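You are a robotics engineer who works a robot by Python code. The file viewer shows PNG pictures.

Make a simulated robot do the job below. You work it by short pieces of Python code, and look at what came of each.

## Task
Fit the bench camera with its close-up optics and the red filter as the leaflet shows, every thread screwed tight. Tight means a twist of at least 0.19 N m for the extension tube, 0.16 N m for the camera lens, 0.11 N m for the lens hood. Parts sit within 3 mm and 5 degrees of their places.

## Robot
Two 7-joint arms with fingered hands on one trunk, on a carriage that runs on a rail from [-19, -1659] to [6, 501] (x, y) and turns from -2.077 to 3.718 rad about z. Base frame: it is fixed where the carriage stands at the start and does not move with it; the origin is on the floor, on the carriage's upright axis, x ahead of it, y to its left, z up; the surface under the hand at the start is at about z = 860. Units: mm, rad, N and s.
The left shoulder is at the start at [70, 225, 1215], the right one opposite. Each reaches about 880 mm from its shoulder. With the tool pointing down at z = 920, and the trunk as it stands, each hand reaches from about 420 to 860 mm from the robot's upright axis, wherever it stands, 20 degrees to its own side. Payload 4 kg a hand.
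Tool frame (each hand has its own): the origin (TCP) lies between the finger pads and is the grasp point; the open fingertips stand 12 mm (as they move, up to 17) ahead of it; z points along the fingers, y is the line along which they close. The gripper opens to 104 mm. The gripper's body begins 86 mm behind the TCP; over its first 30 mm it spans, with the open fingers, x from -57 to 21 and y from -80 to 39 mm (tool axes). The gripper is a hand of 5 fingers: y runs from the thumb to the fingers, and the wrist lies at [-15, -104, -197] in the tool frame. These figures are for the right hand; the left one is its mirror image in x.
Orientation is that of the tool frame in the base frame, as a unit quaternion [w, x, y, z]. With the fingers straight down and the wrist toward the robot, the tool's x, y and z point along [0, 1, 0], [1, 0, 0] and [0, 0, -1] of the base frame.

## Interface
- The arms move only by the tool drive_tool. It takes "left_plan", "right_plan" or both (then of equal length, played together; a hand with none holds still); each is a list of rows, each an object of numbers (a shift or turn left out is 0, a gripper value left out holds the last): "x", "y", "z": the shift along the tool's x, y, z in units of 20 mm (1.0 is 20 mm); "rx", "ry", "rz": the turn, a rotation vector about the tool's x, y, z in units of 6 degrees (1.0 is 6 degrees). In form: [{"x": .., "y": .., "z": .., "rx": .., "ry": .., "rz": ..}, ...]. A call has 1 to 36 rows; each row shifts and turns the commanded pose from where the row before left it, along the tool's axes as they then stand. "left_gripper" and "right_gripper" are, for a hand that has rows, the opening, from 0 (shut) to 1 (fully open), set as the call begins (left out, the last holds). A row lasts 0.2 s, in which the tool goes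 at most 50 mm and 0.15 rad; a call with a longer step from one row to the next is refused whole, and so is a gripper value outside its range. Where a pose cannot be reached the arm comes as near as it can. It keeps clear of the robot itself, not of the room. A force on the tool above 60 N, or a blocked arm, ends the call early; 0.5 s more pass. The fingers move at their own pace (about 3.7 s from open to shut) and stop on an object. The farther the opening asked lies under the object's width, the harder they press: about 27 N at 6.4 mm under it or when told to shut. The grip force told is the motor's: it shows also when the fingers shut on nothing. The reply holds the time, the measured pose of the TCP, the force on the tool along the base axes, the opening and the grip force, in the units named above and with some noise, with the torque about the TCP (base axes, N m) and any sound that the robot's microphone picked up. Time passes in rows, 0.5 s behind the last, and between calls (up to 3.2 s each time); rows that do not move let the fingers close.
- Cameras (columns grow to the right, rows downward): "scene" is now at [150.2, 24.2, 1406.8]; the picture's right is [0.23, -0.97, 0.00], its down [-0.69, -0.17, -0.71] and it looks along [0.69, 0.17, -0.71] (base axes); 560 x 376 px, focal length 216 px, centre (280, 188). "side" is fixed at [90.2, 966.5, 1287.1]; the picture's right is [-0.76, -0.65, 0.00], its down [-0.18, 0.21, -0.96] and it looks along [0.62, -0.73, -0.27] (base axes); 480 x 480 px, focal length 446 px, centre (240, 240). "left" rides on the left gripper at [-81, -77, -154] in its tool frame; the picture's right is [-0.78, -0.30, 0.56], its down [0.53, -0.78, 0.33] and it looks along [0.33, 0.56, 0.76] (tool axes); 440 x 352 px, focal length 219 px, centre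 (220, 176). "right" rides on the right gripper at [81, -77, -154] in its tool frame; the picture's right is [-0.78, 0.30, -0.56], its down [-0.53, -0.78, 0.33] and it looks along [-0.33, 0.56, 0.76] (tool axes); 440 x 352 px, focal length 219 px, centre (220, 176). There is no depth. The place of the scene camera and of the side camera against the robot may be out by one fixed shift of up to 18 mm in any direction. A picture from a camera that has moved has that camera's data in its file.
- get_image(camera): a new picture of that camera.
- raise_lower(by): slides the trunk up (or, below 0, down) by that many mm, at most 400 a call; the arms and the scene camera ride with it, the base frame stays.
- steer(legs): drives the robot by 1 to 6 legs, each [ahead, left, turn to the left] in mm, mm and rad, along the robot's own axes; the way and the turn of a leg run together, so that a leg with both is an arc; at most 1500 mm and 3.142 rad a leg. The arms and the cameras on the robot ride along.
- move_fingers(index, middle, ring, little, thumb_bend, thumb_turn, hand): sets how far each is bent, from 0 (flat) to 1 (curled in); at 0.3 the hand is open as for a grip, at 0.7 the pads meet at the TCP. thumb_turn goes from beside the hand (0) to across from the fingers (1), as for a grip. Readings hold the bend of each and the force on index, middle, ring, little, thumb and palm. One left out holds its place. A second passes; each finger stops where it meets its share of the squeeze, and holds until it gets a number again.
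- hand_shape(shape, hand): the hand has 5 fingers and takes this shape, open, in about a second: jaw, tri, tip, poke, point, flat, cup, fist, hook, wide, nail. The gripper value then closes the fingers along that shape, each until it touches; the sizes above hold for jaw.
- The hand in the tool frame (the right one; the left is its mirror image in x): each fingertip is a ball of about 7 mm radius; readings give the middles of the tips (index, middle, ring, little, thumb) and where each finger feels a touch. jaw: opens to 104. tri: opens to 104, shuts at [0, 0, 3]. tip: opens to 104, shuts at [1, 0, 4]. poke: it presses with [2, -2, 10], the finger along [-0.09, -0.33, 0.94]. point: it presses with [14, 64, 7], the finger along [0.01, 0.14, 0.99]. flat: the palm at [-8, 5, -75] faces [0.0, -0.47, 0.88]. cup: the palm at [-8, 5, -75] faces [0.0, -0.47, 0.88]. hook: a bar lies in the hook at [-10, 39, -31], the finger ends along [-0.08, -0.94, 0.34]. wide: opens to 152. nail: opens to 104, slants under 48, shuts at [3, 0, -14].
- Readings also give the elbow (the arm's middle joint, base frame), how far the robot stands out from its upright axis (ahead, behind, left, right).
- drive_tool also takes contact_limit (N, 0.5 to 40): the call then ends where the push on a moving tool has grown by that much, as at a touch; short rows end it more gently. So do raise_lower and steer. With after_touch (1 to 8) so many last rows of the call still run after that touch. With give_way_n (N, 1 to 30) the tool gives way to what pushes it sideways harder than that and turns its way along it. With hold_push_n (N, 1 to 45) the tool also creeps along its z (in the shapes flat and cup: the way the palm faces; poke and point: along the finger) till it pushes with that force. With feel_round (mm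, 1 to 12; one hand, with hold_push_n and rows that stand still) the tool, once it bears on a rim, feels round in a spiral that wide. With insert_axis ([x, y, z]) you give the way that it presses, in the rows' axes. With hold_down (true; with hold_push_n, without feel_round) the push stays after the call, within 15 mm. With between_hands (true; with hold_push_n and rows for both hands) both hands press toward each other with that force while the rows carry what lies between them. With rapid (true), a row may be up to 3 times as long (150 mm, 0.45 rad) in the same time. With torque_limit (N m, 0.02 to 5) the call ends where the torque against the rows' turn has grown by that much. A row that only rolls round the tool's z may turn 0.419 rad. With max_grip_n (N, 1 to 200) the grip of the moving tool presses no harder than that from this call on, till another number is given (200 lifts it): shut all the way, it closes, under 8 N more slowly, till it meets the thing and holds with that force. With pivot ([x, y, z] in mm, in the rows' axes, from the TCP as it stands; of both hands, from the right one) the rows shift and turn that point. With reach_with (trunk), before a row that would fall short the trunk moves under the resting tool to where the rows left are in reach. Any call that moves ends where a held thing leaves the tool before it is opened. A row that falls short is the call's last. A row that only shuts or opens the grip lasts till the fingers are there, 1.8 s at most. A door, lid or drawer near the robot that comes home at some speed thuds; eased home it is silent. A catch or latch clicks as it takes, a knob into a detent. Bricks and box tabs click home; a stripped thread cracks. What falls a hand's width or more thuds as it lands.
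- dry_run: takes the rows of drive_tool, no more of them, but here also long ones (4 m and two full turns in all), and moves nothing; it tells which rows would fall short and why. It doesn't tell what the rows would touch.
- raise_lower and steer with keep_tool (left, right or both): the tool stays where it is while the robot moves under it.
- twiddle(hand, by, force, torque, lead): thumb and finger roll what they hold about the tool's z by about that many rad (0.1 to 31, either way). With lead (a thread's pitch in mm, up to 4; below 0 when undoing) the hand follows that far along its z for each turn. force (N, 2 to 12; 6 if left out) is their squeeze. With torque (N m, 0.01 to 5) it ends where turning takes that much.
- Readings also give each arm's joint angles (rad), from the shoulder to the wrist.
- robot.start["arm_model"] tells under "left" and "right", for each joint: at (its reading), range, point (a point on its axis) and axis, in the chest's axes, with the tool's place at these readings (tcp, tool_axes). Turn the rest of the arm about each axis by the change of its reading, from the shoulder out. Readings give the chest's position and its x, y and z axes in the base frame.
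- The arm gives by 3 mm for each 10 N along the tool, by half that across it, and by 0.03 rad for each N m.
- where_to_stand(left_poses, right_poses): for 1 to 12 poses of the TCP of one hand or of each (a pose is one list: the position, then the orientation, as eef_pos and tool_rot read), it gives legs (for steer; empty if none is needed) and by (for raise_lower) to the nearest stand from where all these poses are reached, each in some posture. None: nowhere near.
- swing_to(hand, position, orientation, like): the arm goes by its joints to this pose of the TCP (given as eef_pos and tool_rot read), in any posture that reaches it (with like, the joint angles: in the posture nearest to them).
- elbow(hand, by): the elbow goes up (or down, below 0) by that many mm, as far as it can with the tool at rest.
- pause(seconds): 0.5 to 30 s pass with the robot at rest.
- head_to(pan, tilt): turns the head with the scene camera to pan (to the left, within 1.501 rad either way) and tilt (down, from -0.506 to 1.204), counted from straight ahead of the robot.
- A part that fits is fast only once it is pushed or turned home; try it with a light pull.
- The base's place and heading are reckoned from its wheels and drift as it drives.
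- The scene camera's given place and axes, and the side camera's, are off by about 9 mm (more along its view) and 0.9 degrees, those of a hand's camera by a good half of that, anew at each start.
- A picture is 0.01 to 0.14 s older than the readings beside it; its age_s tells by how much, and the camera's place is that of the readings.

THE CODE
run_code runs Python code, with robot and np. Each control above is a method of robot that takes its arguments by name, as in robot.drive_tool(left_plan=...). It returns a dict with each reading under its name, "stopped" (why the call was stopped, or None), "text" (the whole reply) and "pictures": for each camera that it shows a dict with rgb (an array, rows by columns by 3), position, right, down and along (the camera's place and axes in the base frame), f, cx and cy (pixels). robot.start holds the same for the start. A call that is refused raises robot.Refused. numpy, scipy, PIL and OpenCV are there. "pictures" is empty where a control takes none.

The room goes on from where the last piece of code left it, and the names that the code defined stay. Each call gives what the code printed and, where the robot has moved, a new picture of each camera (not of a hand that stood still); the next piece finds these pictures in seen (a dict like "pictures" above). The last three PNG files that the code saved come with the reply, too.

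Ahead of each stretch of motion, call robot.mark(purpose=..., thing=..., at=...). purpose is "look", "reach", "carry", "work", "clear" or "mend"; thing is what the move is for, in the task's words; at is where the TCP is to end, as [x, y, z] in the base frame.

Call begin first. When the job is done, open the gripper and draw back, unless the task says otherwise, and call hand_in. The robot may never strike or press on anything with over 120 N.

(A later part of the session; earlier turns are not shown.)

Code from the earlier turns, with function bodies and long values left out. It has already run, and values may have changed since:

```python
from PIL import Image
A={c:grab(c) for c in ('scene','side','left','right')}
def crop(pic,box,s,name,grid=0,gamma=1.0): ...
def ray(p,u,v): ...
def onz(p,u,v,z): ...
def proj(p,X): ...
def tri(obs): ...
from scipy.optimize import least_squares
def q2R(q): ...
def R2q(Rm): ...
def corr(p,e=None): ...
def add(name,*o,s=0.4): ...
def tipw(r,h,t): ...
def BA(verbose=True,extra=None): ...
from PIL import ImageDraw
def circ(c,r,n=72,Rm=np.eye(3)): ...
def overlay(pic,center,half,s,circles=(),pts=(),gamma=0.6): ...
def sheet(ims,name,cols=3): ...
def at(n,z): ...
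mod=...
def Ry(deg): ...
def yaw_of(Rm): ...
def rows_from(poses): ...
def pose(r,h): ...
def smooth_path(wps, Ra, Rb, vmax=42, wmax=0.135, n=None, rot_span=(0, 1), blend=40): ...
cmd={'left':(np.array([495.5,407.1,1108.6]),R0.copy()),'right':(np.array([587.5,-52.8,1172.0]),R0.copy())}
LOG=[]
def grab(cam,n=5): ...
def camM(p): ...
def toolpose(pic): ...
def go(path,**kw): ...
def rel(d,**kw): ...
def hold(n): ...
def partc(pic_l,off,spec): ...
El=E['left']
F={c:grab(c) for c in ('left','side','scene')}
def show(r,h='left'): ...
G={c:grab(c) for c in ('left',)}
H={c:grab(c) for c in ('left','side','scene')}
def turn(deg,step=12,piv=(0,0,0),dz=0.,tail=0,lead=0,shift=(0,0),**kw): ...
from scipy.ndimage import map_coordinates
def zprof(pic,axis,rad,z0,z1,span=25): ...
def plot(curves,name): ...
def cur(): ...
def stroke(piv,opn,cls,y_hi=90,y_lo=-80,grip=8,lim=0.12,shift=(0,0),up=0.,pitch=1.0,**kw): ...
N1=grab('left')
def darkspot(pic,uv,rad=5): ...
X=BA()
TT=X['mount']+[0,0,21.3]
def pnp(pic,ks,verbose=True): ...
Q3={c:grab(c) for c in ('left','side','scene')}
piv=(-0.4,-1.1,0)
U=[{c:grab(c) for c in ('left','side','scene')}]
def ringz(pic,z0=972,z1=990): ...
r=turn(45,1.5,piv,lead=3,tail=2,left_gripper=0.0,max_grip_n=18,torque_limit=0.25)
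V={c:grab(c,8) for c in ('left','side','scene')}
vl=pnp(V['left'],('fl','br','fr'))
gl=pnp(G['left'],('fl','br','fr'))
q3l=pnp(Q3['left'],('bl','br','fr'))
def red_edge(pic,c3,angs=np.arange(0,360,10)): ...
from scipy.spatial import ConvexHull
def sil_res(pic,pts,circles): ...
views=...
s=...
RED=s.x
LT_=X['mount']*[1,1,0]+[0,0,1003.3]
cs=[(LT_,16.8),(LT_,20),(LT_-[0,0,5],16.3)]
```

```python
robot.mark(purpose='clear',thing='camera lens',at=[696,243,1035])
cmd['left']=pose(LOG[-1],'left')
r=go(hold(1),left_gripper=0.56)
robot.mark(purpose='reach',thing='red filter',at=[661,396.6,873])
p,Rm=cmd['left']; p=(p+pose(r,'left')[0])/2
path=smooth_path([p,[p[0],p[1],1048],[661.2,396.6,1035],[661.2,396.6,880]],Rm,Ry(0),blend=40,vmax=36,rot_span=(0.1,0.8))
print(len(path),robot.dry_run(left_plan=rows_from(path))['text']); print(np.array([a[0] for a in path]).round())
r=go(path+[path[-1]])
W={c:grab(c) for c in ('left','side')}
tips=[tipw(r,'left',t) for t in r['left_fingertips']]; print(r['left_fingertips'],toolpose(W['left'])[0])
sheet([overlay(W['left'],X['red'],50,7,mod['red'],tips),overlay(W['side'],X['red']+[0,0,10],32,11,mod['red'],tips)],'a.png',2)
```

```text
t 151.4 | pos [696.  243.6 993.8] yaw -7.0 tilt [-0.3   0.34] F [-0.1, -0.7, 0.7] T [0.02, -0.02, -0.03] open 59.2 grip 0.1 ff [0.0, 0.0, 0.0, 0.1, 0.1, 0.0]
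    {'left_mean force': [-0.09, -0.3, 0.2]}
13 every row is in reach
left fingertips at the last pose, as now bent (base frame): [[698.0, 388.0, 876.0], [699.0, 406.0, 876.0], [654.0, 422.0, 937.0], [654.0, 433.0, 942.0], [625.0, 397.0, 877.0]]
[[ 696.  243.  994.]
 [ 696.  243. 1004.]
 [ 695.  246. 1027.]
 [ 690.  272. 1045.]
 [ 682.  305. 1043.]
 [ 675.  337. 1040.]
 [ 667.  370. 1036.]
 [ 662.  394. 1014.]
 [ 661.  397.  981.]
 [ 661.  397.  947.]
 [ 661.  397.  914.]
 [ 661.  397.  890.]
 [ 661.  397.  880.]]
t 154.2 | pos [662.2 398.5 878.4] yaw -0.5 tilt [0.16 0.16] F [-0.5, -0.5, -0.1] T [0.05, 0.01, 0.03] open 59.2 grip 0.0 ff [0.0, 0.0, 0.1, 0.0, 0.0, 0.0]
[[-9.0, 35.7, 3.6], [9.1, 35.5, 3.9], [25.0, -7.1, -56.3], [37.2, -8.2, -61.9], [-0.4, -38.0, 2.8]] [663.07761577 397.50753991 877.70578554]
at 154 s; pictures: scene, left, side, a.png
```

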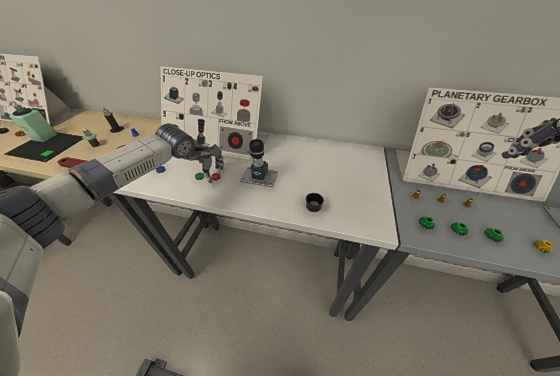

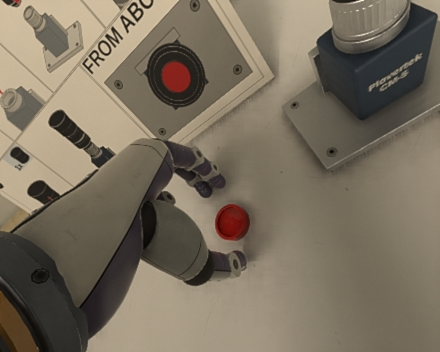

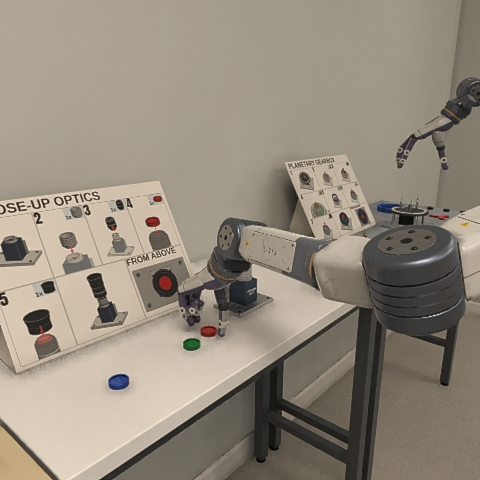

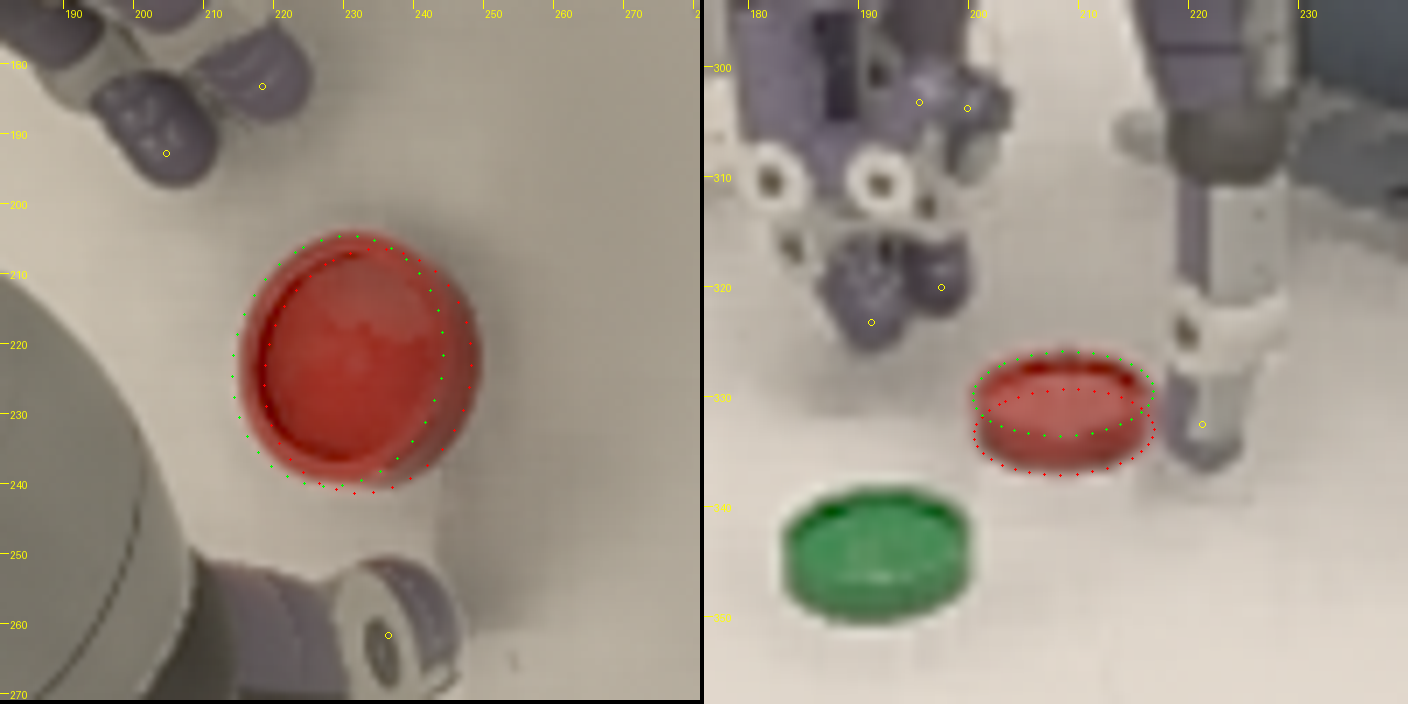

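```python
Wl=W['left']; e=red_edge(Wl,X['red'])
uvs={k:darkspot(Wl,proj(corr(Wl),X[k]))[0] for k in('fl','bl')}
def shifted(pic,d):
    q=dict(pic); q['position']=np.array(pic['position'])+d; return q
def f(x):
    q=shifted(Wl,x[:3])
    return np.concatenate([sil_res(q,e,[([RED[0],RED[1],RED[2]],x[3]),([RED[0],RED[1],RED[2]+x[4]],x[3])])/0.8]+[(proj(corr(q),X[k])-uvs[k])/0.5 for k in uvs]+[x[:3]/1.2])
s=least_squares(f,[0.1,0.1,0.1,16.1,7.5],diff_step=1e-3); print(s.x.round(2),s.cost)
p,Rm=toolpose(shifted(Wl,s.x[:3])); print('tcp',p.round(1),'filter bottom in tool',(Rm.T@(RED[:3]-p)).round(2))
p,Rm=toolpose(El); print('tube in tool',(Rm.T@(X['held1']-p)).round(2))
for q in (pnp(F['left'],('bl','br','fr'),False),gl,pnp(H['left'],('fl','bl','fr'),False),pnp(N1,('fl','bl','fr','br'),False),q3l,vl):
    p,Rm=toolpose(q); print((Rm.T@(np.array([*X['mount'][:2],p[2]])-p)).round(2))
```

```text
[-0.11  0.86  1.34 16.12  9.09] 2.200188797919913
tcp [663.  398.4 879. ] filter bottom in tool [-2.25 -2.94 18.06]
tube in tool [-0.81 -1.8  -4.4 ]
[-1.6  -2.12 -0.02]
[-0.87 -1.1  -0.01]
[-0.8  -1.56 -0.01]
[ 0.93 -0.7  -0.01]
[-0.29 -1.82 -0.01]
[-0.87 -0.09 -0.01]
at 154 s; pictures: none, as the robot has not moved
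```

```python
p,Rm=cmd['left']; d=np.array([-1.5,-1.5,0])
path=[(p,Rm)]+[(p+d*a+[0,0,-z],Rm) for a,z in((0.4,1.5),(0.8,3.2),(1,4.6),(1,5.5),(1,5.9))]
r=go(path,left_gripper=0.38,contact_limit=2.5)
r=go(hold(3),left_gripper=0.0,max_grip_n=6); print(r['left_fingertips'])
W2={c:grab(c) for c in ('left','side')}
tips=[tipw(r,'left',t) for t in r['left_fingertips']]
sheet([overlay(W2['left'],X['red'],35,10,mod['red'],tips),overlay(W2['side'],X['red']+[0,0,10],25,14,mod['red'],tips)],'a.png',2)
```

```text
t 155.8 | pos [662.1 395.  873. ] yaw -0.5 tilt [0.16 0.16] F [0.3, -0.3, 0.6] T [-0.02, 0.0, 0.03] open 39.5 grip 0.0 ff [0.0, 0.1, 0.0, 0.1, 0.0, 0.1]
t 157.7 | pos [660.8 396.1 874.3] yaw -0.5 tilt [0.16 0.16] F [0.6, 0.0, 0.1] T [-0.02, 0.02, 0.01] open 26.0 grip 4.6 ff [1.5, 2.9, 0.0, 0.0, 4.2, 0.0]
    {'left_mean force': [0.03, -0.11, 0.46], 'left_touch': [[-7.8, 14.9, 5.0], [6.7, 14.9, 5.0], None, None, [0.3, -14.6, 5.3]]}
[[-10.1, 20.2, 4.4], [9.1, 19.2, 3.9], [25.1, -6.2, -62.9], [37.1, -6.2, -68.6], [0.1, -21.6, 2.8]]
at 158 s; pictures: scene, left, side, a.png
```

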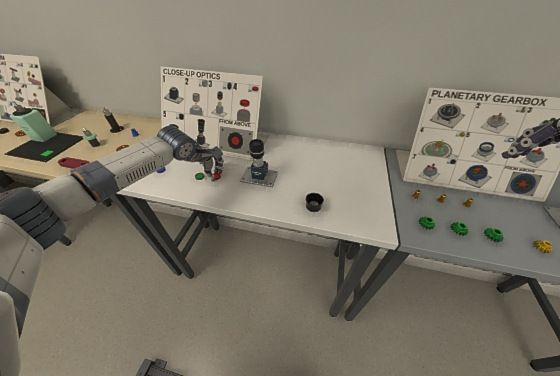

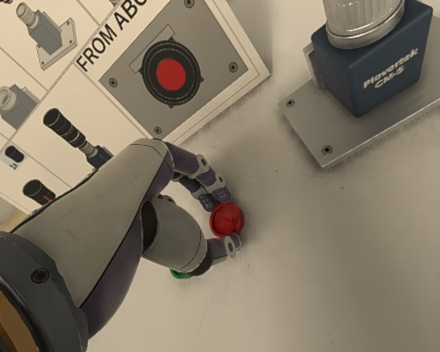

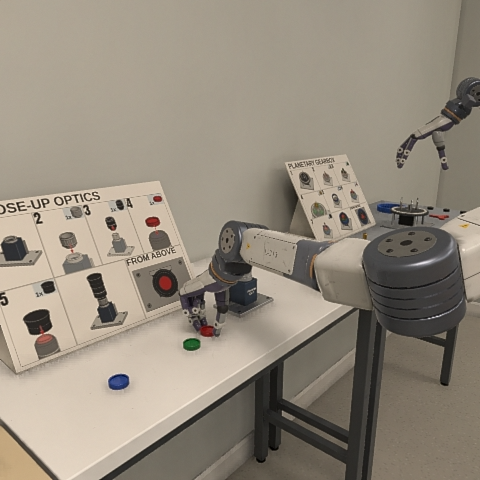

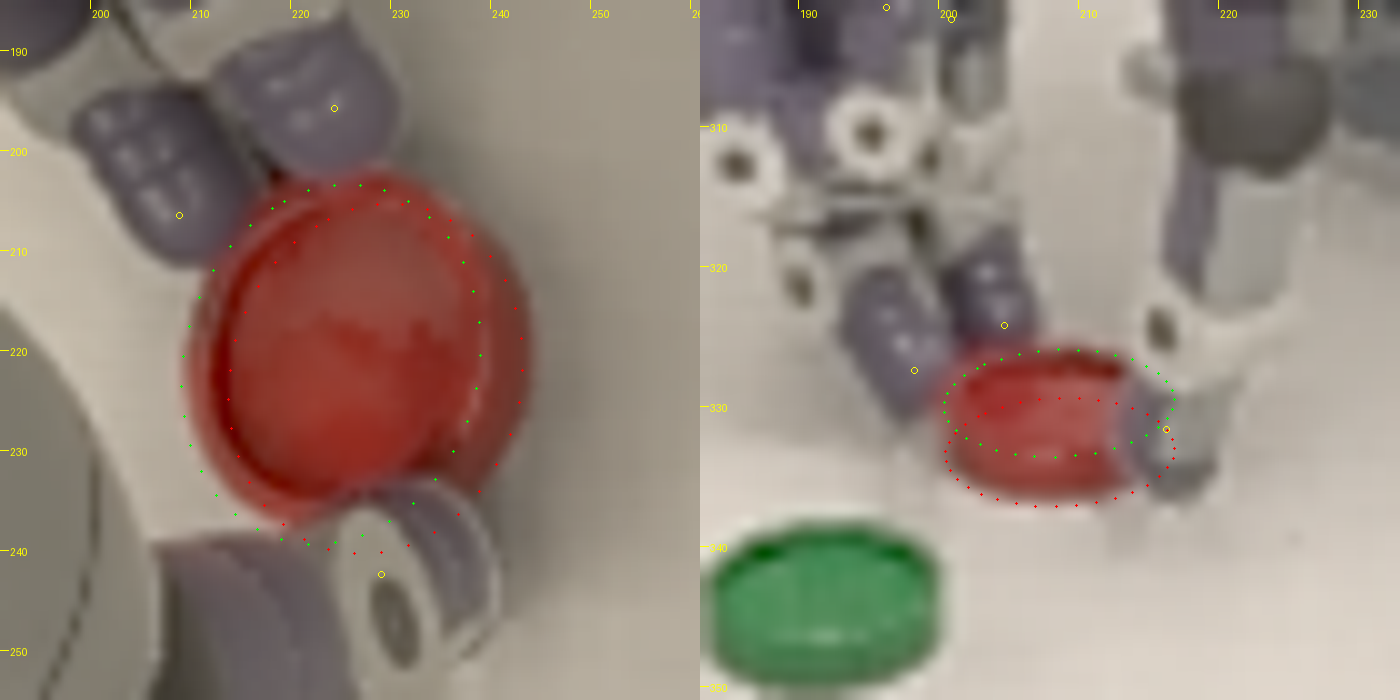

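```python
robot.mark(purpose='carry',thing='red filter',at=[696.5,242.6,1015])
p=np.array([661.3,396.4,873.4]); Rm=Ry(-0.5); cmd['left']=(p,Rm)
path=[(p,Rm),(p+[0,0,3],Rm)]+smooth_path([p+[0,0,9],[p[0],p[1],1035],[696.5,242.6,1045],[696.5,242.6,1024]],Rm,Rm,blend=60,vmax=32)
print(len(path),robot.dry_run(left_plan=rows_from(path))['text'])
r=go(path+[path[-1]]*2); print(r['left_fingertips'])
Y={c:grab(c,8) for c in ('left','side','scene')}
yl=pnp(Y['left'],('fl','br','fr'))
LT_=X['mount']*[1,1,0]+[0,0,1004.5]
cs=[(LT_,17),(LT_,20.3)]+partc(yl,(-0.7,-0.4),[(5,16.1),(13,16.1)])
sheet([overlay(yl,LT_,35,10,cs,gamma=.5)]+[overlay(Y[c],LT_,17,20,cs) for c in ('side','scene')],'a.png',2)
```

```text
15 every row is in reach
left fingertips at the last pose, as now bent (base frame): [[716.0, 233.0, 1020.0], [716.0, 251.0, 1021.0], [690.0, 267.0, 1087.0], [690.0, 279.0, 1093.0], [674.0, 242.0, 1021.0]]
t 159.5 | pos [662.3 395.1 989.2] yaw -0.5 tilt [0.32 0.16] F [0.1, -0.1, -0.7] T [0.02, -0.01, -0.05] open 7.8 grip 0.0 ff [0.1, 0.0, 0.0, 0.0, 0.1, 0.0]
   STOP stopped in row 7 (left hand): the held thing left the tool; the commanded pose is now the measured one
[[-9.0, 13.0, 3.6], [7.9, 10.5, 3.7], [24.7, -7.0, -56.0], [35.2, -7.7, -62.7], [-1.2, -11.0, 3.0]]
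Traceback (most recent call last):
  File "code39", line 8, in <module>
    yl=pnp(Y['left'],('fl','br','fr'))
  File "code29", line 3, in pnp
    p=corr(pic); uv=np.array([darkspot(pic,proj(p,X[k]))[0] for k in ks]); Xs=np.array([X[k] for k in ks]); tcp=toolpose(pic)[0]
                              ~~~~~~~~^^^^^^^^^^^^^^^^^^
  File "code26", line 6, in darkspot
    du=(g[v,u-1]-g[v,u+1])/(2*(g[v,u-1]-2*g[v,u]+g[v,u+1])); dv=(g[v-1,u]-g[v+1,u])/(2*(g[v-1,u]-2*g[v,u]+g[v+1,u]))
                 ~^^^^^^^
IndexError: index 440 is out of bounds for axis 1 with size 440
at 160 s; pictures: scene, left, side
```

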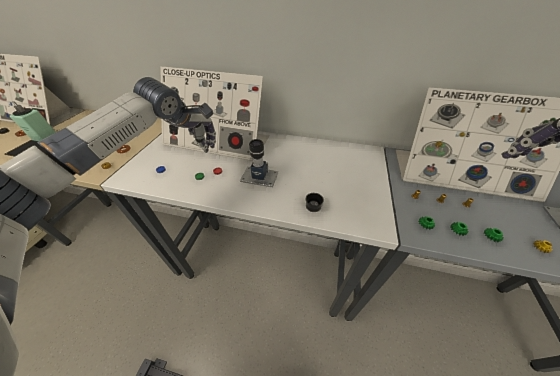

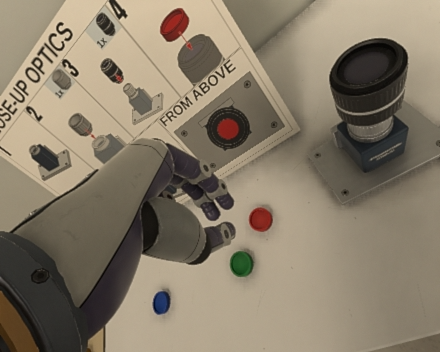

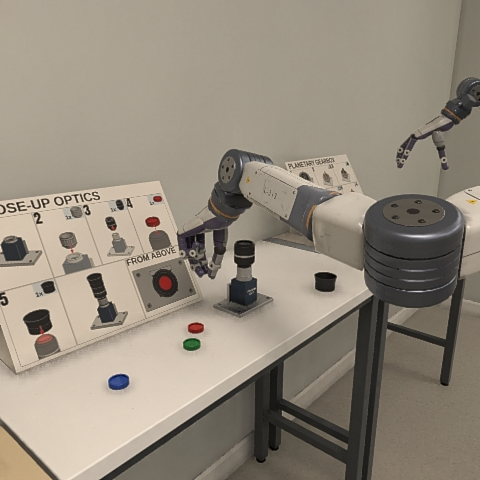

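```python
print(r['text'][-600:])
yl=pnp(Y['left'],('fl','bl'))
c0=tri([(corr(yl),260.7,218.7),(corr(Y['side']),195.7,328.2)])[0]; print(c0)
views=[(p,red_edge(p,c0)) for p in (yl,Y['side'])]
s=least_squares(lambda x:np.concatenate([sil_res(p,e,[([x[0],x[1],861],x[3]),([x[0],x[1],861+x[2]],x[3])]) for p,e in views]),[c0[0],c0[1],8,16],loss='soft_l1',f_scale=0.3,diff_step=1e-5)
print(s.x.round(2),np.std(s.fun)); RED2=s.x
mod['red']=[([RED2[0],RED2[1],861],16.1),([RED2[0],RED2[1],869],16.1)]
sheet([overlay(yl,c0,20,12,[],gamma=.8),overlay(yl,X['green'],20,12,[],gamma=.8),overlay(Wl,X['red'],24,10,[],gamma=.8),overlay(Y['side'],c0,15,16,[],gamma=.8),overlay(V['side'],X['red'],15,16,[],gamma=.8),crop(Y['left'],(154,2,194,42),12,None,0,.8)],'a.png',3)
```

```text
9, -0.9], [-42.8, 56.4, -20.1], [0.2, -58.7, 2.5]]
right_joint angles: [1.133, 1.189, -0.641, 1.936, 1.403, -1.492, 0.284]
right_elbow: [202.7, -533.9, 1170.7]
left joints allow a turn about the tool's z of: [1.396, -2.269]
trunk travel left (down, up): [-710.0, 230.0]
robot x, y, heading: [0.8, -0.1, -0.001]
stands out: [712.0, 228.0, 722.0, 1880.0]
chest position: [0.4, -0.4, 1215.6]
chest axes: [[1.0, 0.0, 0.0002], [0.0, 1.0, 0.0002], [-0.0002, -0.0002, 1.0]]
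head pan, tilt: [0.237, 0.785]
stopped in row 7 (left hand): the held thing left the tool; the commanded pose is now the measured one
pnp shift [0.56 0.08 0.2 ] [-0.   -0.02  0.  ] cost 0.1 tcp [662.  395.2 989.9]
[691.3 401.8 864. ]
[690.23 402.17   7.32  16.33] 0.1730826950405545
at 160 s; pictures: a.png
```

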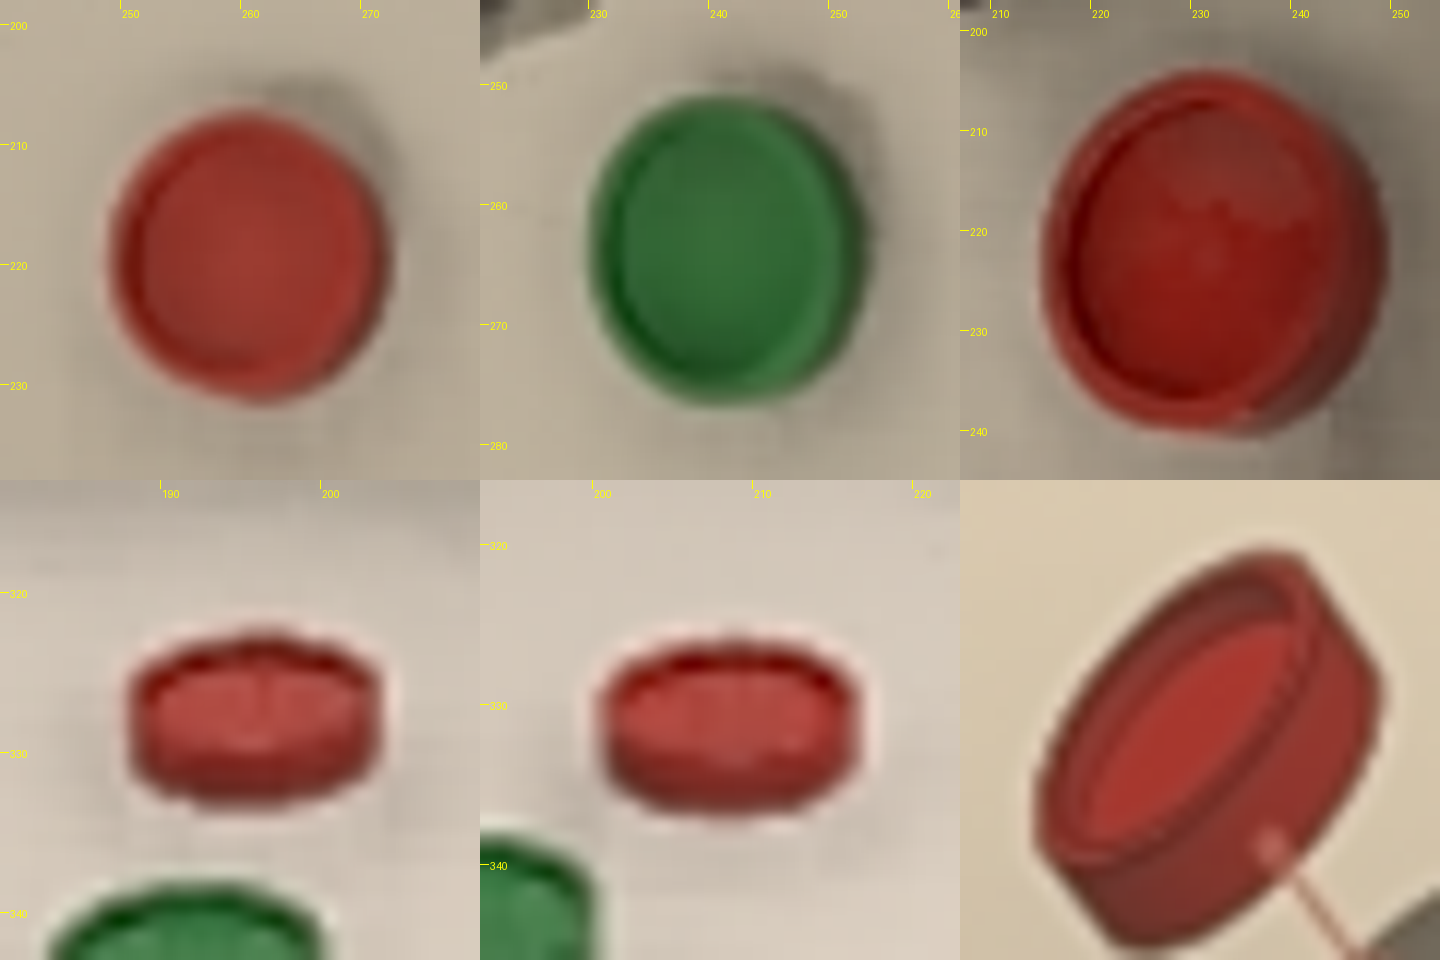

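```python
robot.mark(purpose='mend',thing='red filter',at=[691.2,402.9,871])
p=np.array([662.1,395.2,989.6]); Rm=pose(LOG[-1],'left')[1]
path=smooth_path([p,[690.6,402.4,915],[690.6,402.4,879.5]],Rm,Ry(0),blend=30,vmax=24)
r=go(path+[path[-1]],left_gripper=0.42)
Wl=grab('left'); c0=np.array([RED2[0],RED2[1],865]); e=red_edge(Wl,c0,np.r_[110:420:10])
uvs={k:darkspot(Wl,proj(corr(Wl),X[k]))[0] for k in('fl','bl')}
def f(x):
    q=shifted(Wl,x[:3])
    return np.concatenate([sil_res(q,e,[([c0[0],c0[1],861],16.2),([c0[0],c0[1],869],16.2)])/0.8]+[(proj(corr(q),X[k])-uvs[k])/0.5 for k in uvs]+[x[:3]/1.2])
s=least_squares(f,[0.1,0.1,0.1],diff_step=1e-3,loss='soft_l1'); print(s.x.round(2),s.cost)
p,Rm=toolpose(shifted(Wl,s.x[:3])); ft=Rm.T@(c0-[0,0,4]-p); print('tcp',p.round(1),'filter bottom in tool',ft.round(2))
overlay(shifted(Wl,s.x[:3]),c0,40,9,mod['red']).save('a.png')
```

```text
t 161.5 | pos [689.1 403.7 881. ] yaw -0.1 tilt [0.08 0.08] F [0.0, -0.8, -0.2] T [0.0, -0.01, 0.01] open 43.4 grip 0.1 ff [0.1, 0.0, 0.1, 0.0, 0.0, 0.0]
[ 1.32  0.02 -0.01] 1.847678408158355
tcp [690.5 403.8 879.5] filter bottom in tool [-1.72 -0.33 18.46]
at 162 s; pictures: scene, left, side, a.png
```

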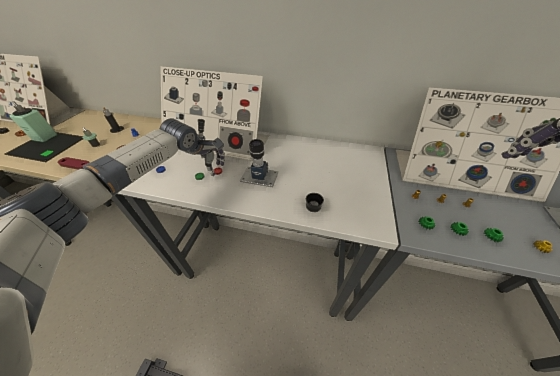

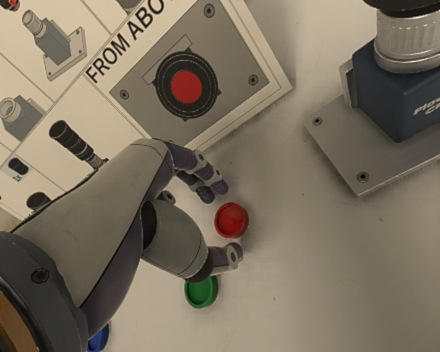

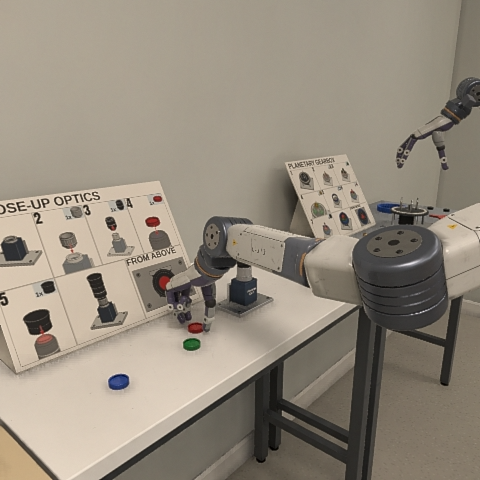

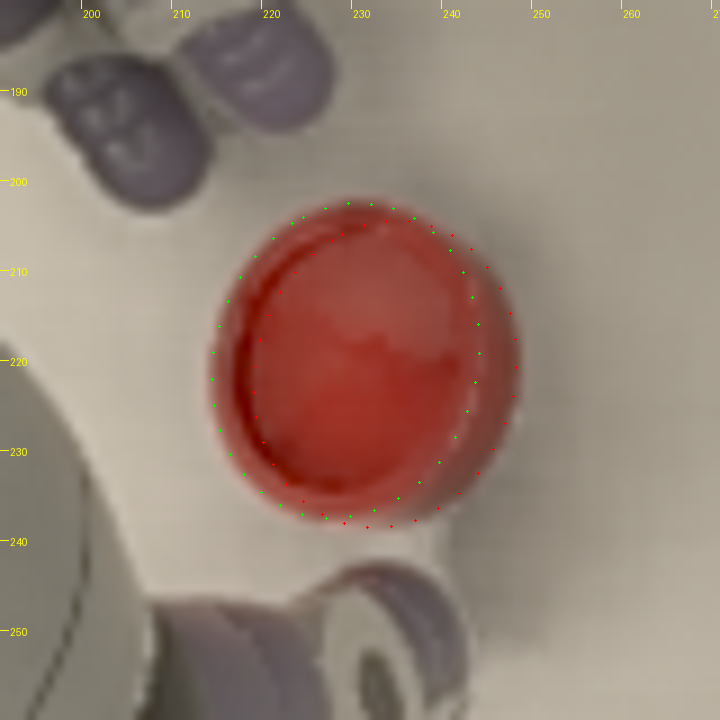

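```python
p,Rm=cmd['left']; d=np.array([0.8,-1.0,0])
path=[(p,Rm)]+[(p+d*a+[0,0,-z],Rm) for a,z in[(0.4,2),(0.8,4),(1,5.5)]+[(1,6.5+0.8*i) for i in range(8)]]
r=go(path,left_gripper=0.36,contact_limit=2.5)
r=go(hold(3),hold_push_n=3)
r=go(hold(4),left_gripper=0.0,max_grip_n=5,hold_push_n=3); print(r['left_fingertips'])
W3={c:grab(c) for c in ('left','side')}
tips=[tipw(r,'left',t) for t in r['left_fingertips']]
sheet([overlay(W3['left'],c0,35,10,mod['red'],tips),overlay(W3['side'],c0+[0,0,10],25,14,mod['red'],tips)],'a.png',2)
```

```text
t 163.8 | pos [690.2 402.2 872. ] yaw -0.0 tilt [0.08 0.08] F [0.2, 0.2, 0.8] T [0.01, 0.0, -0.01] open 39.3 grip 0.0 ff [0.1, 0.0, 0.1, 0.0, 0.1, 0.0]
   STOP stopped in row 9 (left hand): the force on the tool changed by as much as was asked; the commanded pose now lies on the row's line, as far along as the tool got
t 164.9 | pos [691.6 401.2 871. ] yaw 0.2 tilt [0.41 0.08] F [0.5, 0.0, 4.8] T [0.0, 0.03, 0.02] open 33.9 grip 0.8 ff [1.0, 0.6, 0.0, 0.1, 4.5, 0.0]
    {'left_mean force': [-0.12, 0.07, 2.25], 'left_touch': [[-9.8, 20.2, 7.6], [8.7, 17.9, 7.0], None, None, [-3.8, -22.4, 9.7]]}
t 166.2 | pos [691.  402.7 872.7] yaw 0.2 tilt [0.24 0.08] F [0.1, 0.7, 3.9] T [-0.02, -0.01, 0.03] open 28.8 grip 4.8 ff [3.1, 2.2, 0.1, 0.0, 5.1, 0.0]
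    {'left_mean force': [0.06, 0.05, 3.97], 'left_touch': [[-10.1, 18.8, 7.7], [7.5, 15.9, 3.8], None, None, [-1.8, -18.3, 6.2]]}
[[-8.3, 22.4, 3.6], [8.3, 21.4, 4.3], [25.4, -5.1, -63.8], [38.0, -6.5, -69.1], [-1.0, -20.2, 3.5]]
at 166 s; pictures: scene, left, side, a.png
```

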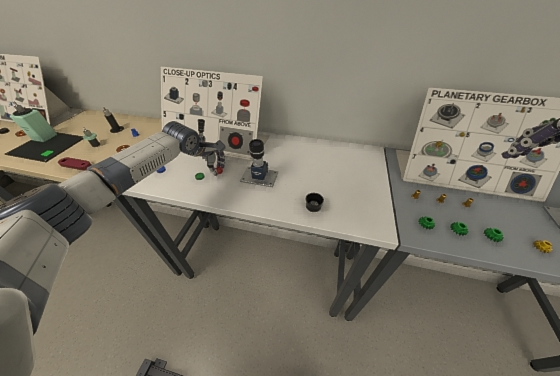

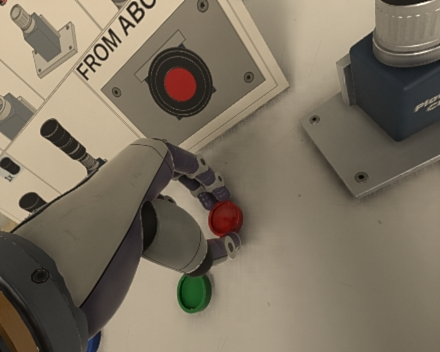

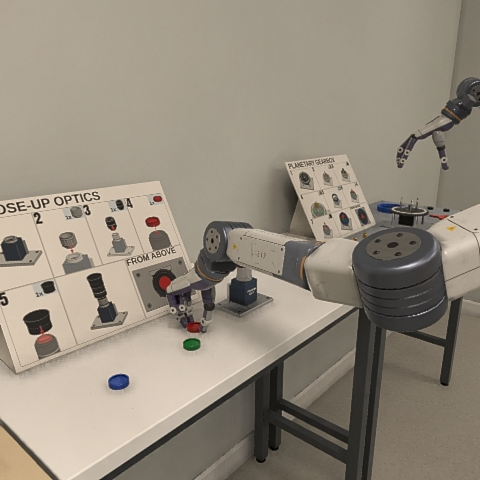

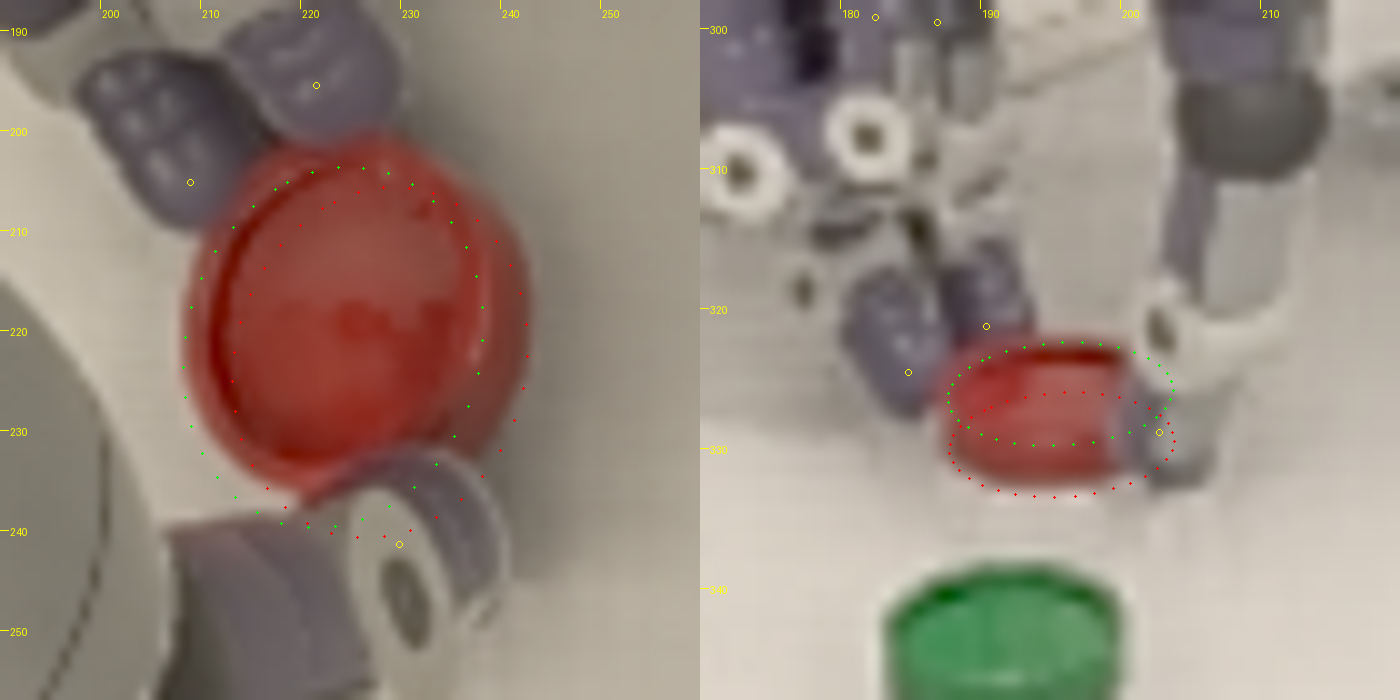

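```python
robot.mark(purpose='carry',thing='red filter',at=[696.5,242.6,1014])
p=np.array([691.2,402.4,870.6]); Rm=Ry(0.1); cmd['left']=(p,Rm)
r=go([(p+[0,0,z],Rm) for z in (0,1.5,4,7,9,10,10)]); print(r['left_fingertips'])
W4={c:grab(c) for c in ('left','side')}
cs=partc(W4['left'],(-0.7,0),[(3.2,16.1),(11,16.1)])
sheet([crop(W3['left'],(190,187,260,257),10,None,10,.6),crop(W4['left'],(190,187,260,257),10,None,10,.6),overlay(W4['side'],c0+[0,0,10],25,14,cs)],'a.png',2)
```

```text
t 167.5 | pos [690.9 402.3 880.5] yaw 0.1 tilt [0.16 0.16] F [-0.4, 0.0, -0.9] T [0.03, 0.0, -0.04] open 28.4 grip 4.6 ff [1.3, 2.2, 0.1, 0.1, 3.7, 0.1]
    {'left_touch': [[-7.0, 15.8, 3.5], [7.3, 16.9, 3.3], None, None, [-0.9, -14.8, 4.0]]}
[[-9.2, 21.6, 4.4], [8.3, 21.4, 4.3], [26.6, -4.3, -63.9], [38.0, -6.5, -69.1], [-1.0, -20.2, 3.5]]
at 167 s; pictures: scene, left, side, a.png
```

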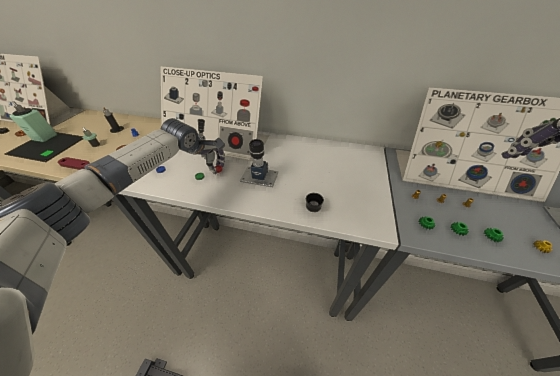

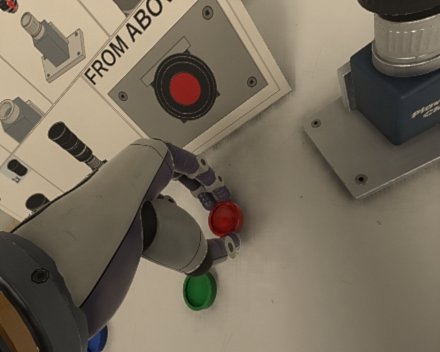

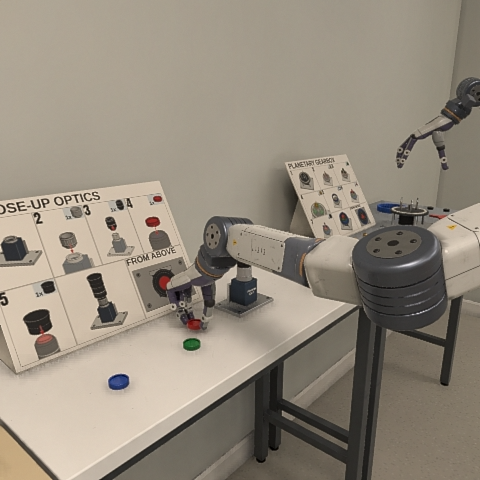

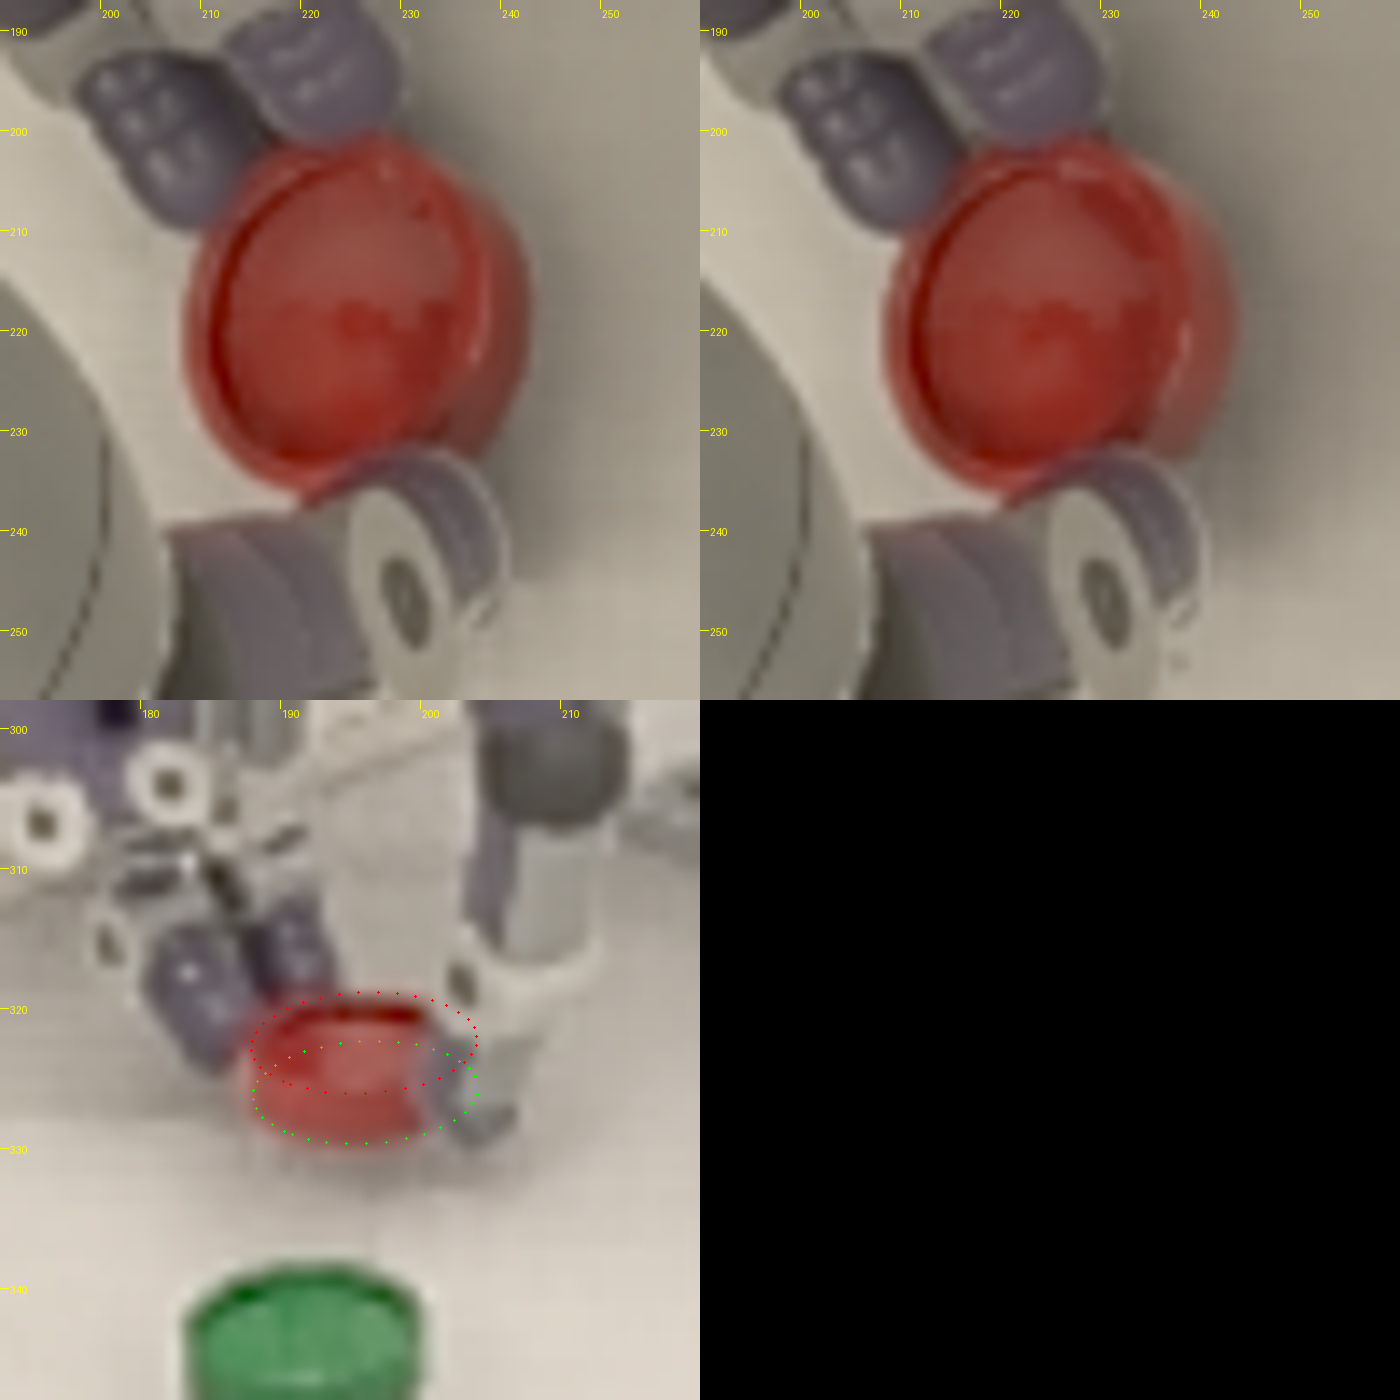

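```python
p,Rm=cmd['left']
path=smooth_path([p,[p[0],p[1]-25,1030],[695.2,242.6,1038],[695.2,242.6,1021.5]],Rm,Rm,blend=70,vmax=15)
print(len(path),robot.dry_run(left_plan=rows_from(path))['text'])
r=go(path+[path[-1]]*2); print(r['left_fingertips'])
Y={c:grab(c,8) for c in ('left','side','scene')}
if not r['stopped']:
    yl=pnp(Y['left'],('fl','br','fr'))
    LT_=X['mount']*[1,1,0]+[0,0,1004.5]
    cs=[(LT_,17),(LT_,20.3)]+partc(yl,(-0.7,1.3),[(3,16.1),(11,16.1)])+[(LT_-[0,0,25],22)]
    sheet([overlay(yl,LT_,35,10,cs,gamma=.5),overlay(yl,LT_,35,10,[],gamma=.5)]+[overlay(Y[c],LT_,17,20,cs) for c in ('side','scene')],'a.png',2)
```

```text
22 every row is in reach
left fingertips at the last pose, as now bent (base frame): [[716.0, 233.0, 1017.0], [716.0, 250.0, 1017.0], [690.0, 268.0, 1085.0], [689.0, 279.0, 1090.0], [674.0, 241.0, 1018.0]]
t 172.1 | pos [ 695.4  241.7 1021.5] yaw 0.1 tilt [0.16 0.16] F [-0.1, 0.1, -0.1] T [-0.03, 0.0, 0.02] open 28.4 grip 5.1 ff [1.4, 2.3, 0.1, 0.1, 3.5, 0.1]
    {'left_mean force': [0.51, -0.42, 0.16], 'left_touch': [[-7.2, 15.7, 3.6], [6.6, 16.7, 4.3], None, None, [-1.1, -15.3, 3.7]]}
[[-9.2, 21.6, 4.4], [8.3, 21.4, 4.3], [26.6, -4.3, -63.9], [38.0, -6.5, -69.1], [-1.0, -20.2, 3.5]]
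pnp shift [ 0.29  0.29 -0.36] [ 0.01 -0.01  0.01] cost 0.1 tcp [ 696.   241.2 1020.5]
at 172 s; pictures: scene, left, side, a.png
```

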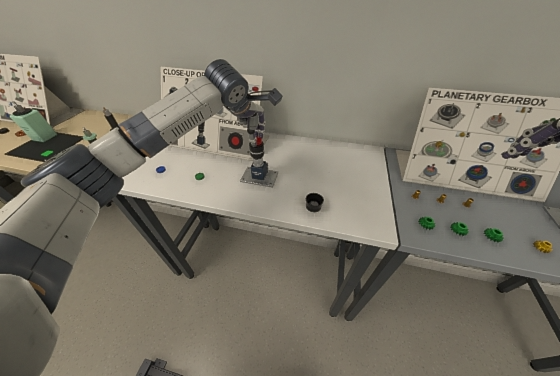

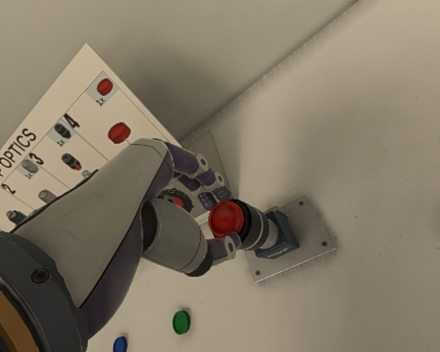

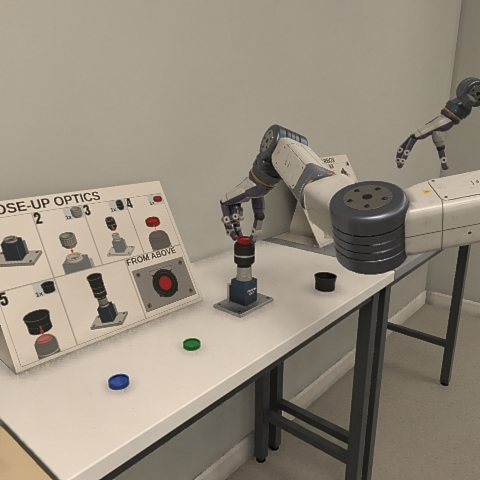

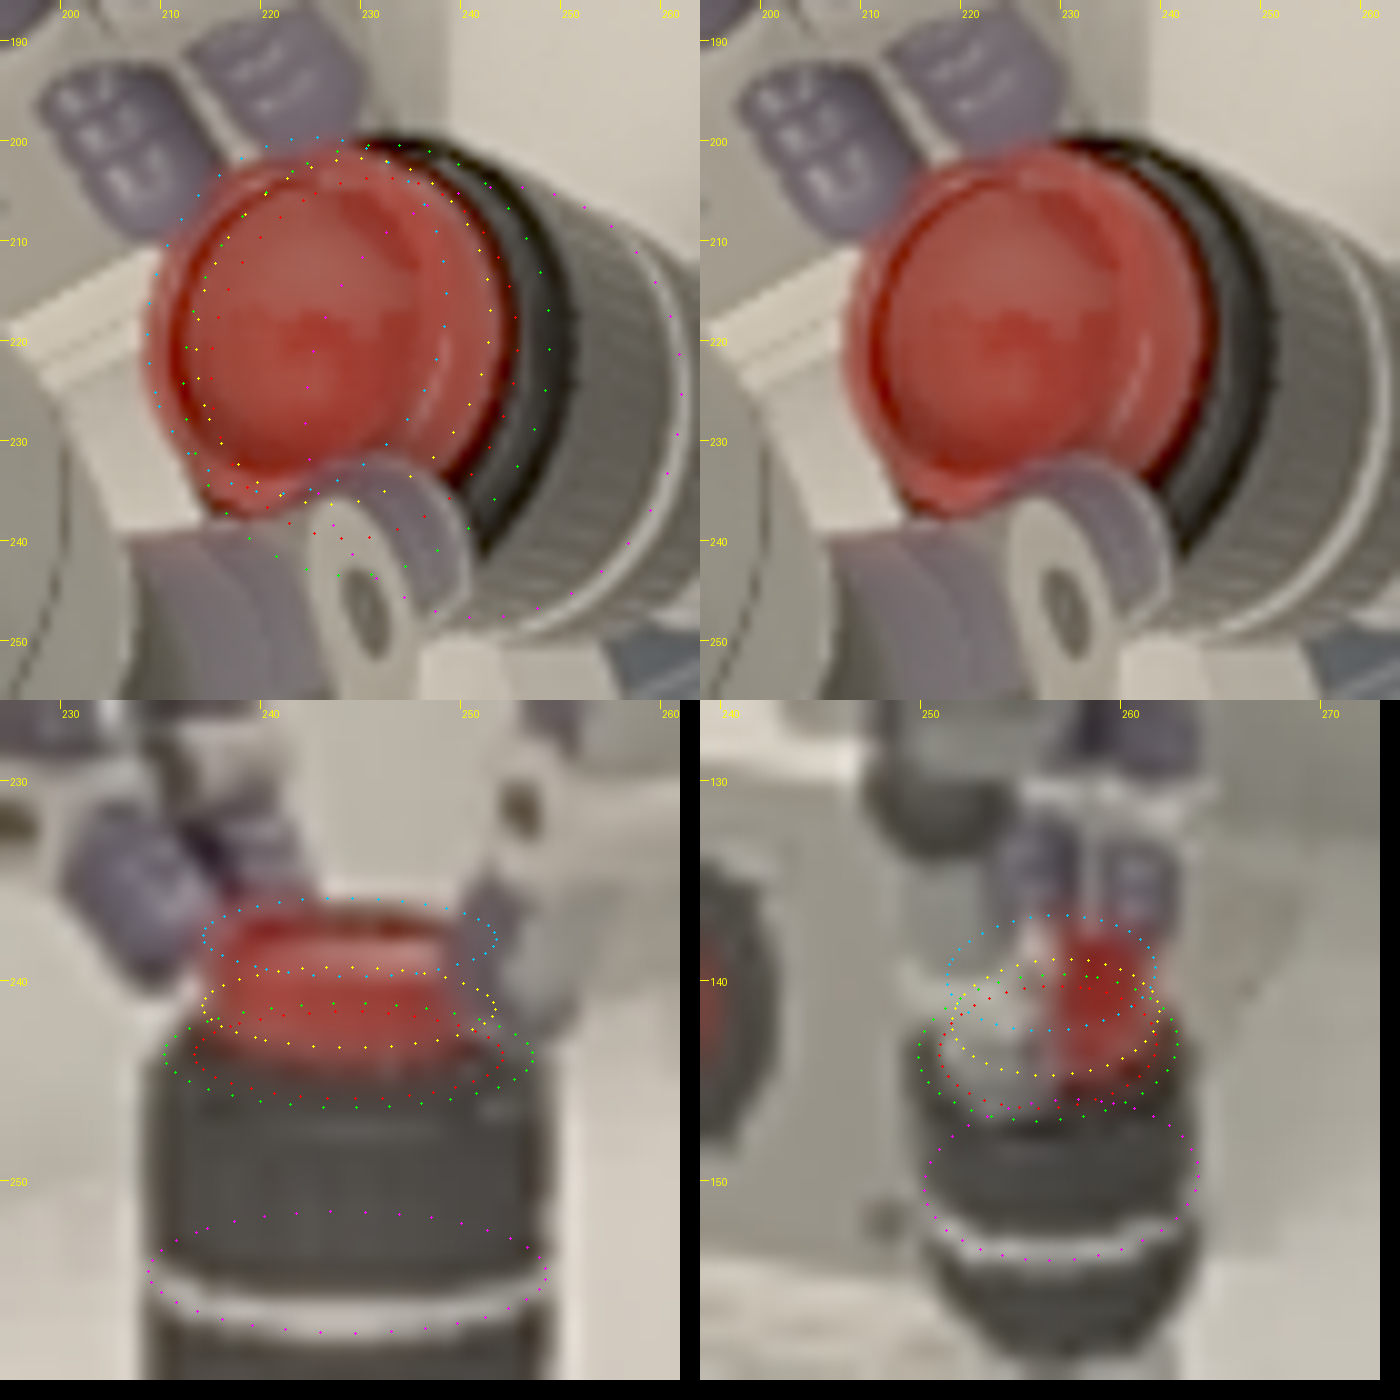

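```python
def rect(pic,c,z,half=28,s=14,gamma=.55,circles=(16.1,20.3,22)):
    # view rectified onto the plane z; up = +x, left = +y
    n=2*half*s; a=(np.arange(n)+.5)/s-half; Yg,Xg=np.meshgrid(-a,-a)
    uv=proj(corr(pic),np.stack([c[0]+Xg.ravel(),c[1]+Yg.ravel(),0*Xg.ravel()+z],1))
    im=np.stack([map_coordinates(pic['rgb'][...,k],[uv[:,1]-.5,uv[:,0]-.5],order=3) for k in range(3)],1).reshape(n,n,3)
    im=Image.fromarray((np.clip(im/255,0,1)**gamma*255).astype(np.uint8)); d=ImageDraw.Draw(im)
    for rad in circles:
        for t in np.linspace(0,2*np.pi,49): 
            x,y=(half+rad*np.cos(t))*s,(half+rad*np.sin(t))*s; d.ellipse([x-1,y-1,x+1,y+1],fill=(0,255,255))
    return im
tp=toolpose(yl)[0]
fc=tp[:2]+[0.6,-0.3]
wl_=shifted(Wl,np.array([1.32,0.02,-0.01]))
sheet([rect(yl,fc,tp[2]-3,circles=(16.1,13.5)),rect(wl_,c0,869,circles=(16.1,13.5)),rect(yl,X['mount'],1004.5,circles=(17,20.3),gamma=.4),rect(vl,X['mount'],1004.5,circles=(17,20.3),gamma=.4)],'a.png',2); print(fc)
```

```text
[696.59927888 240.93348531]
at 172 s; pictures: a.png
```

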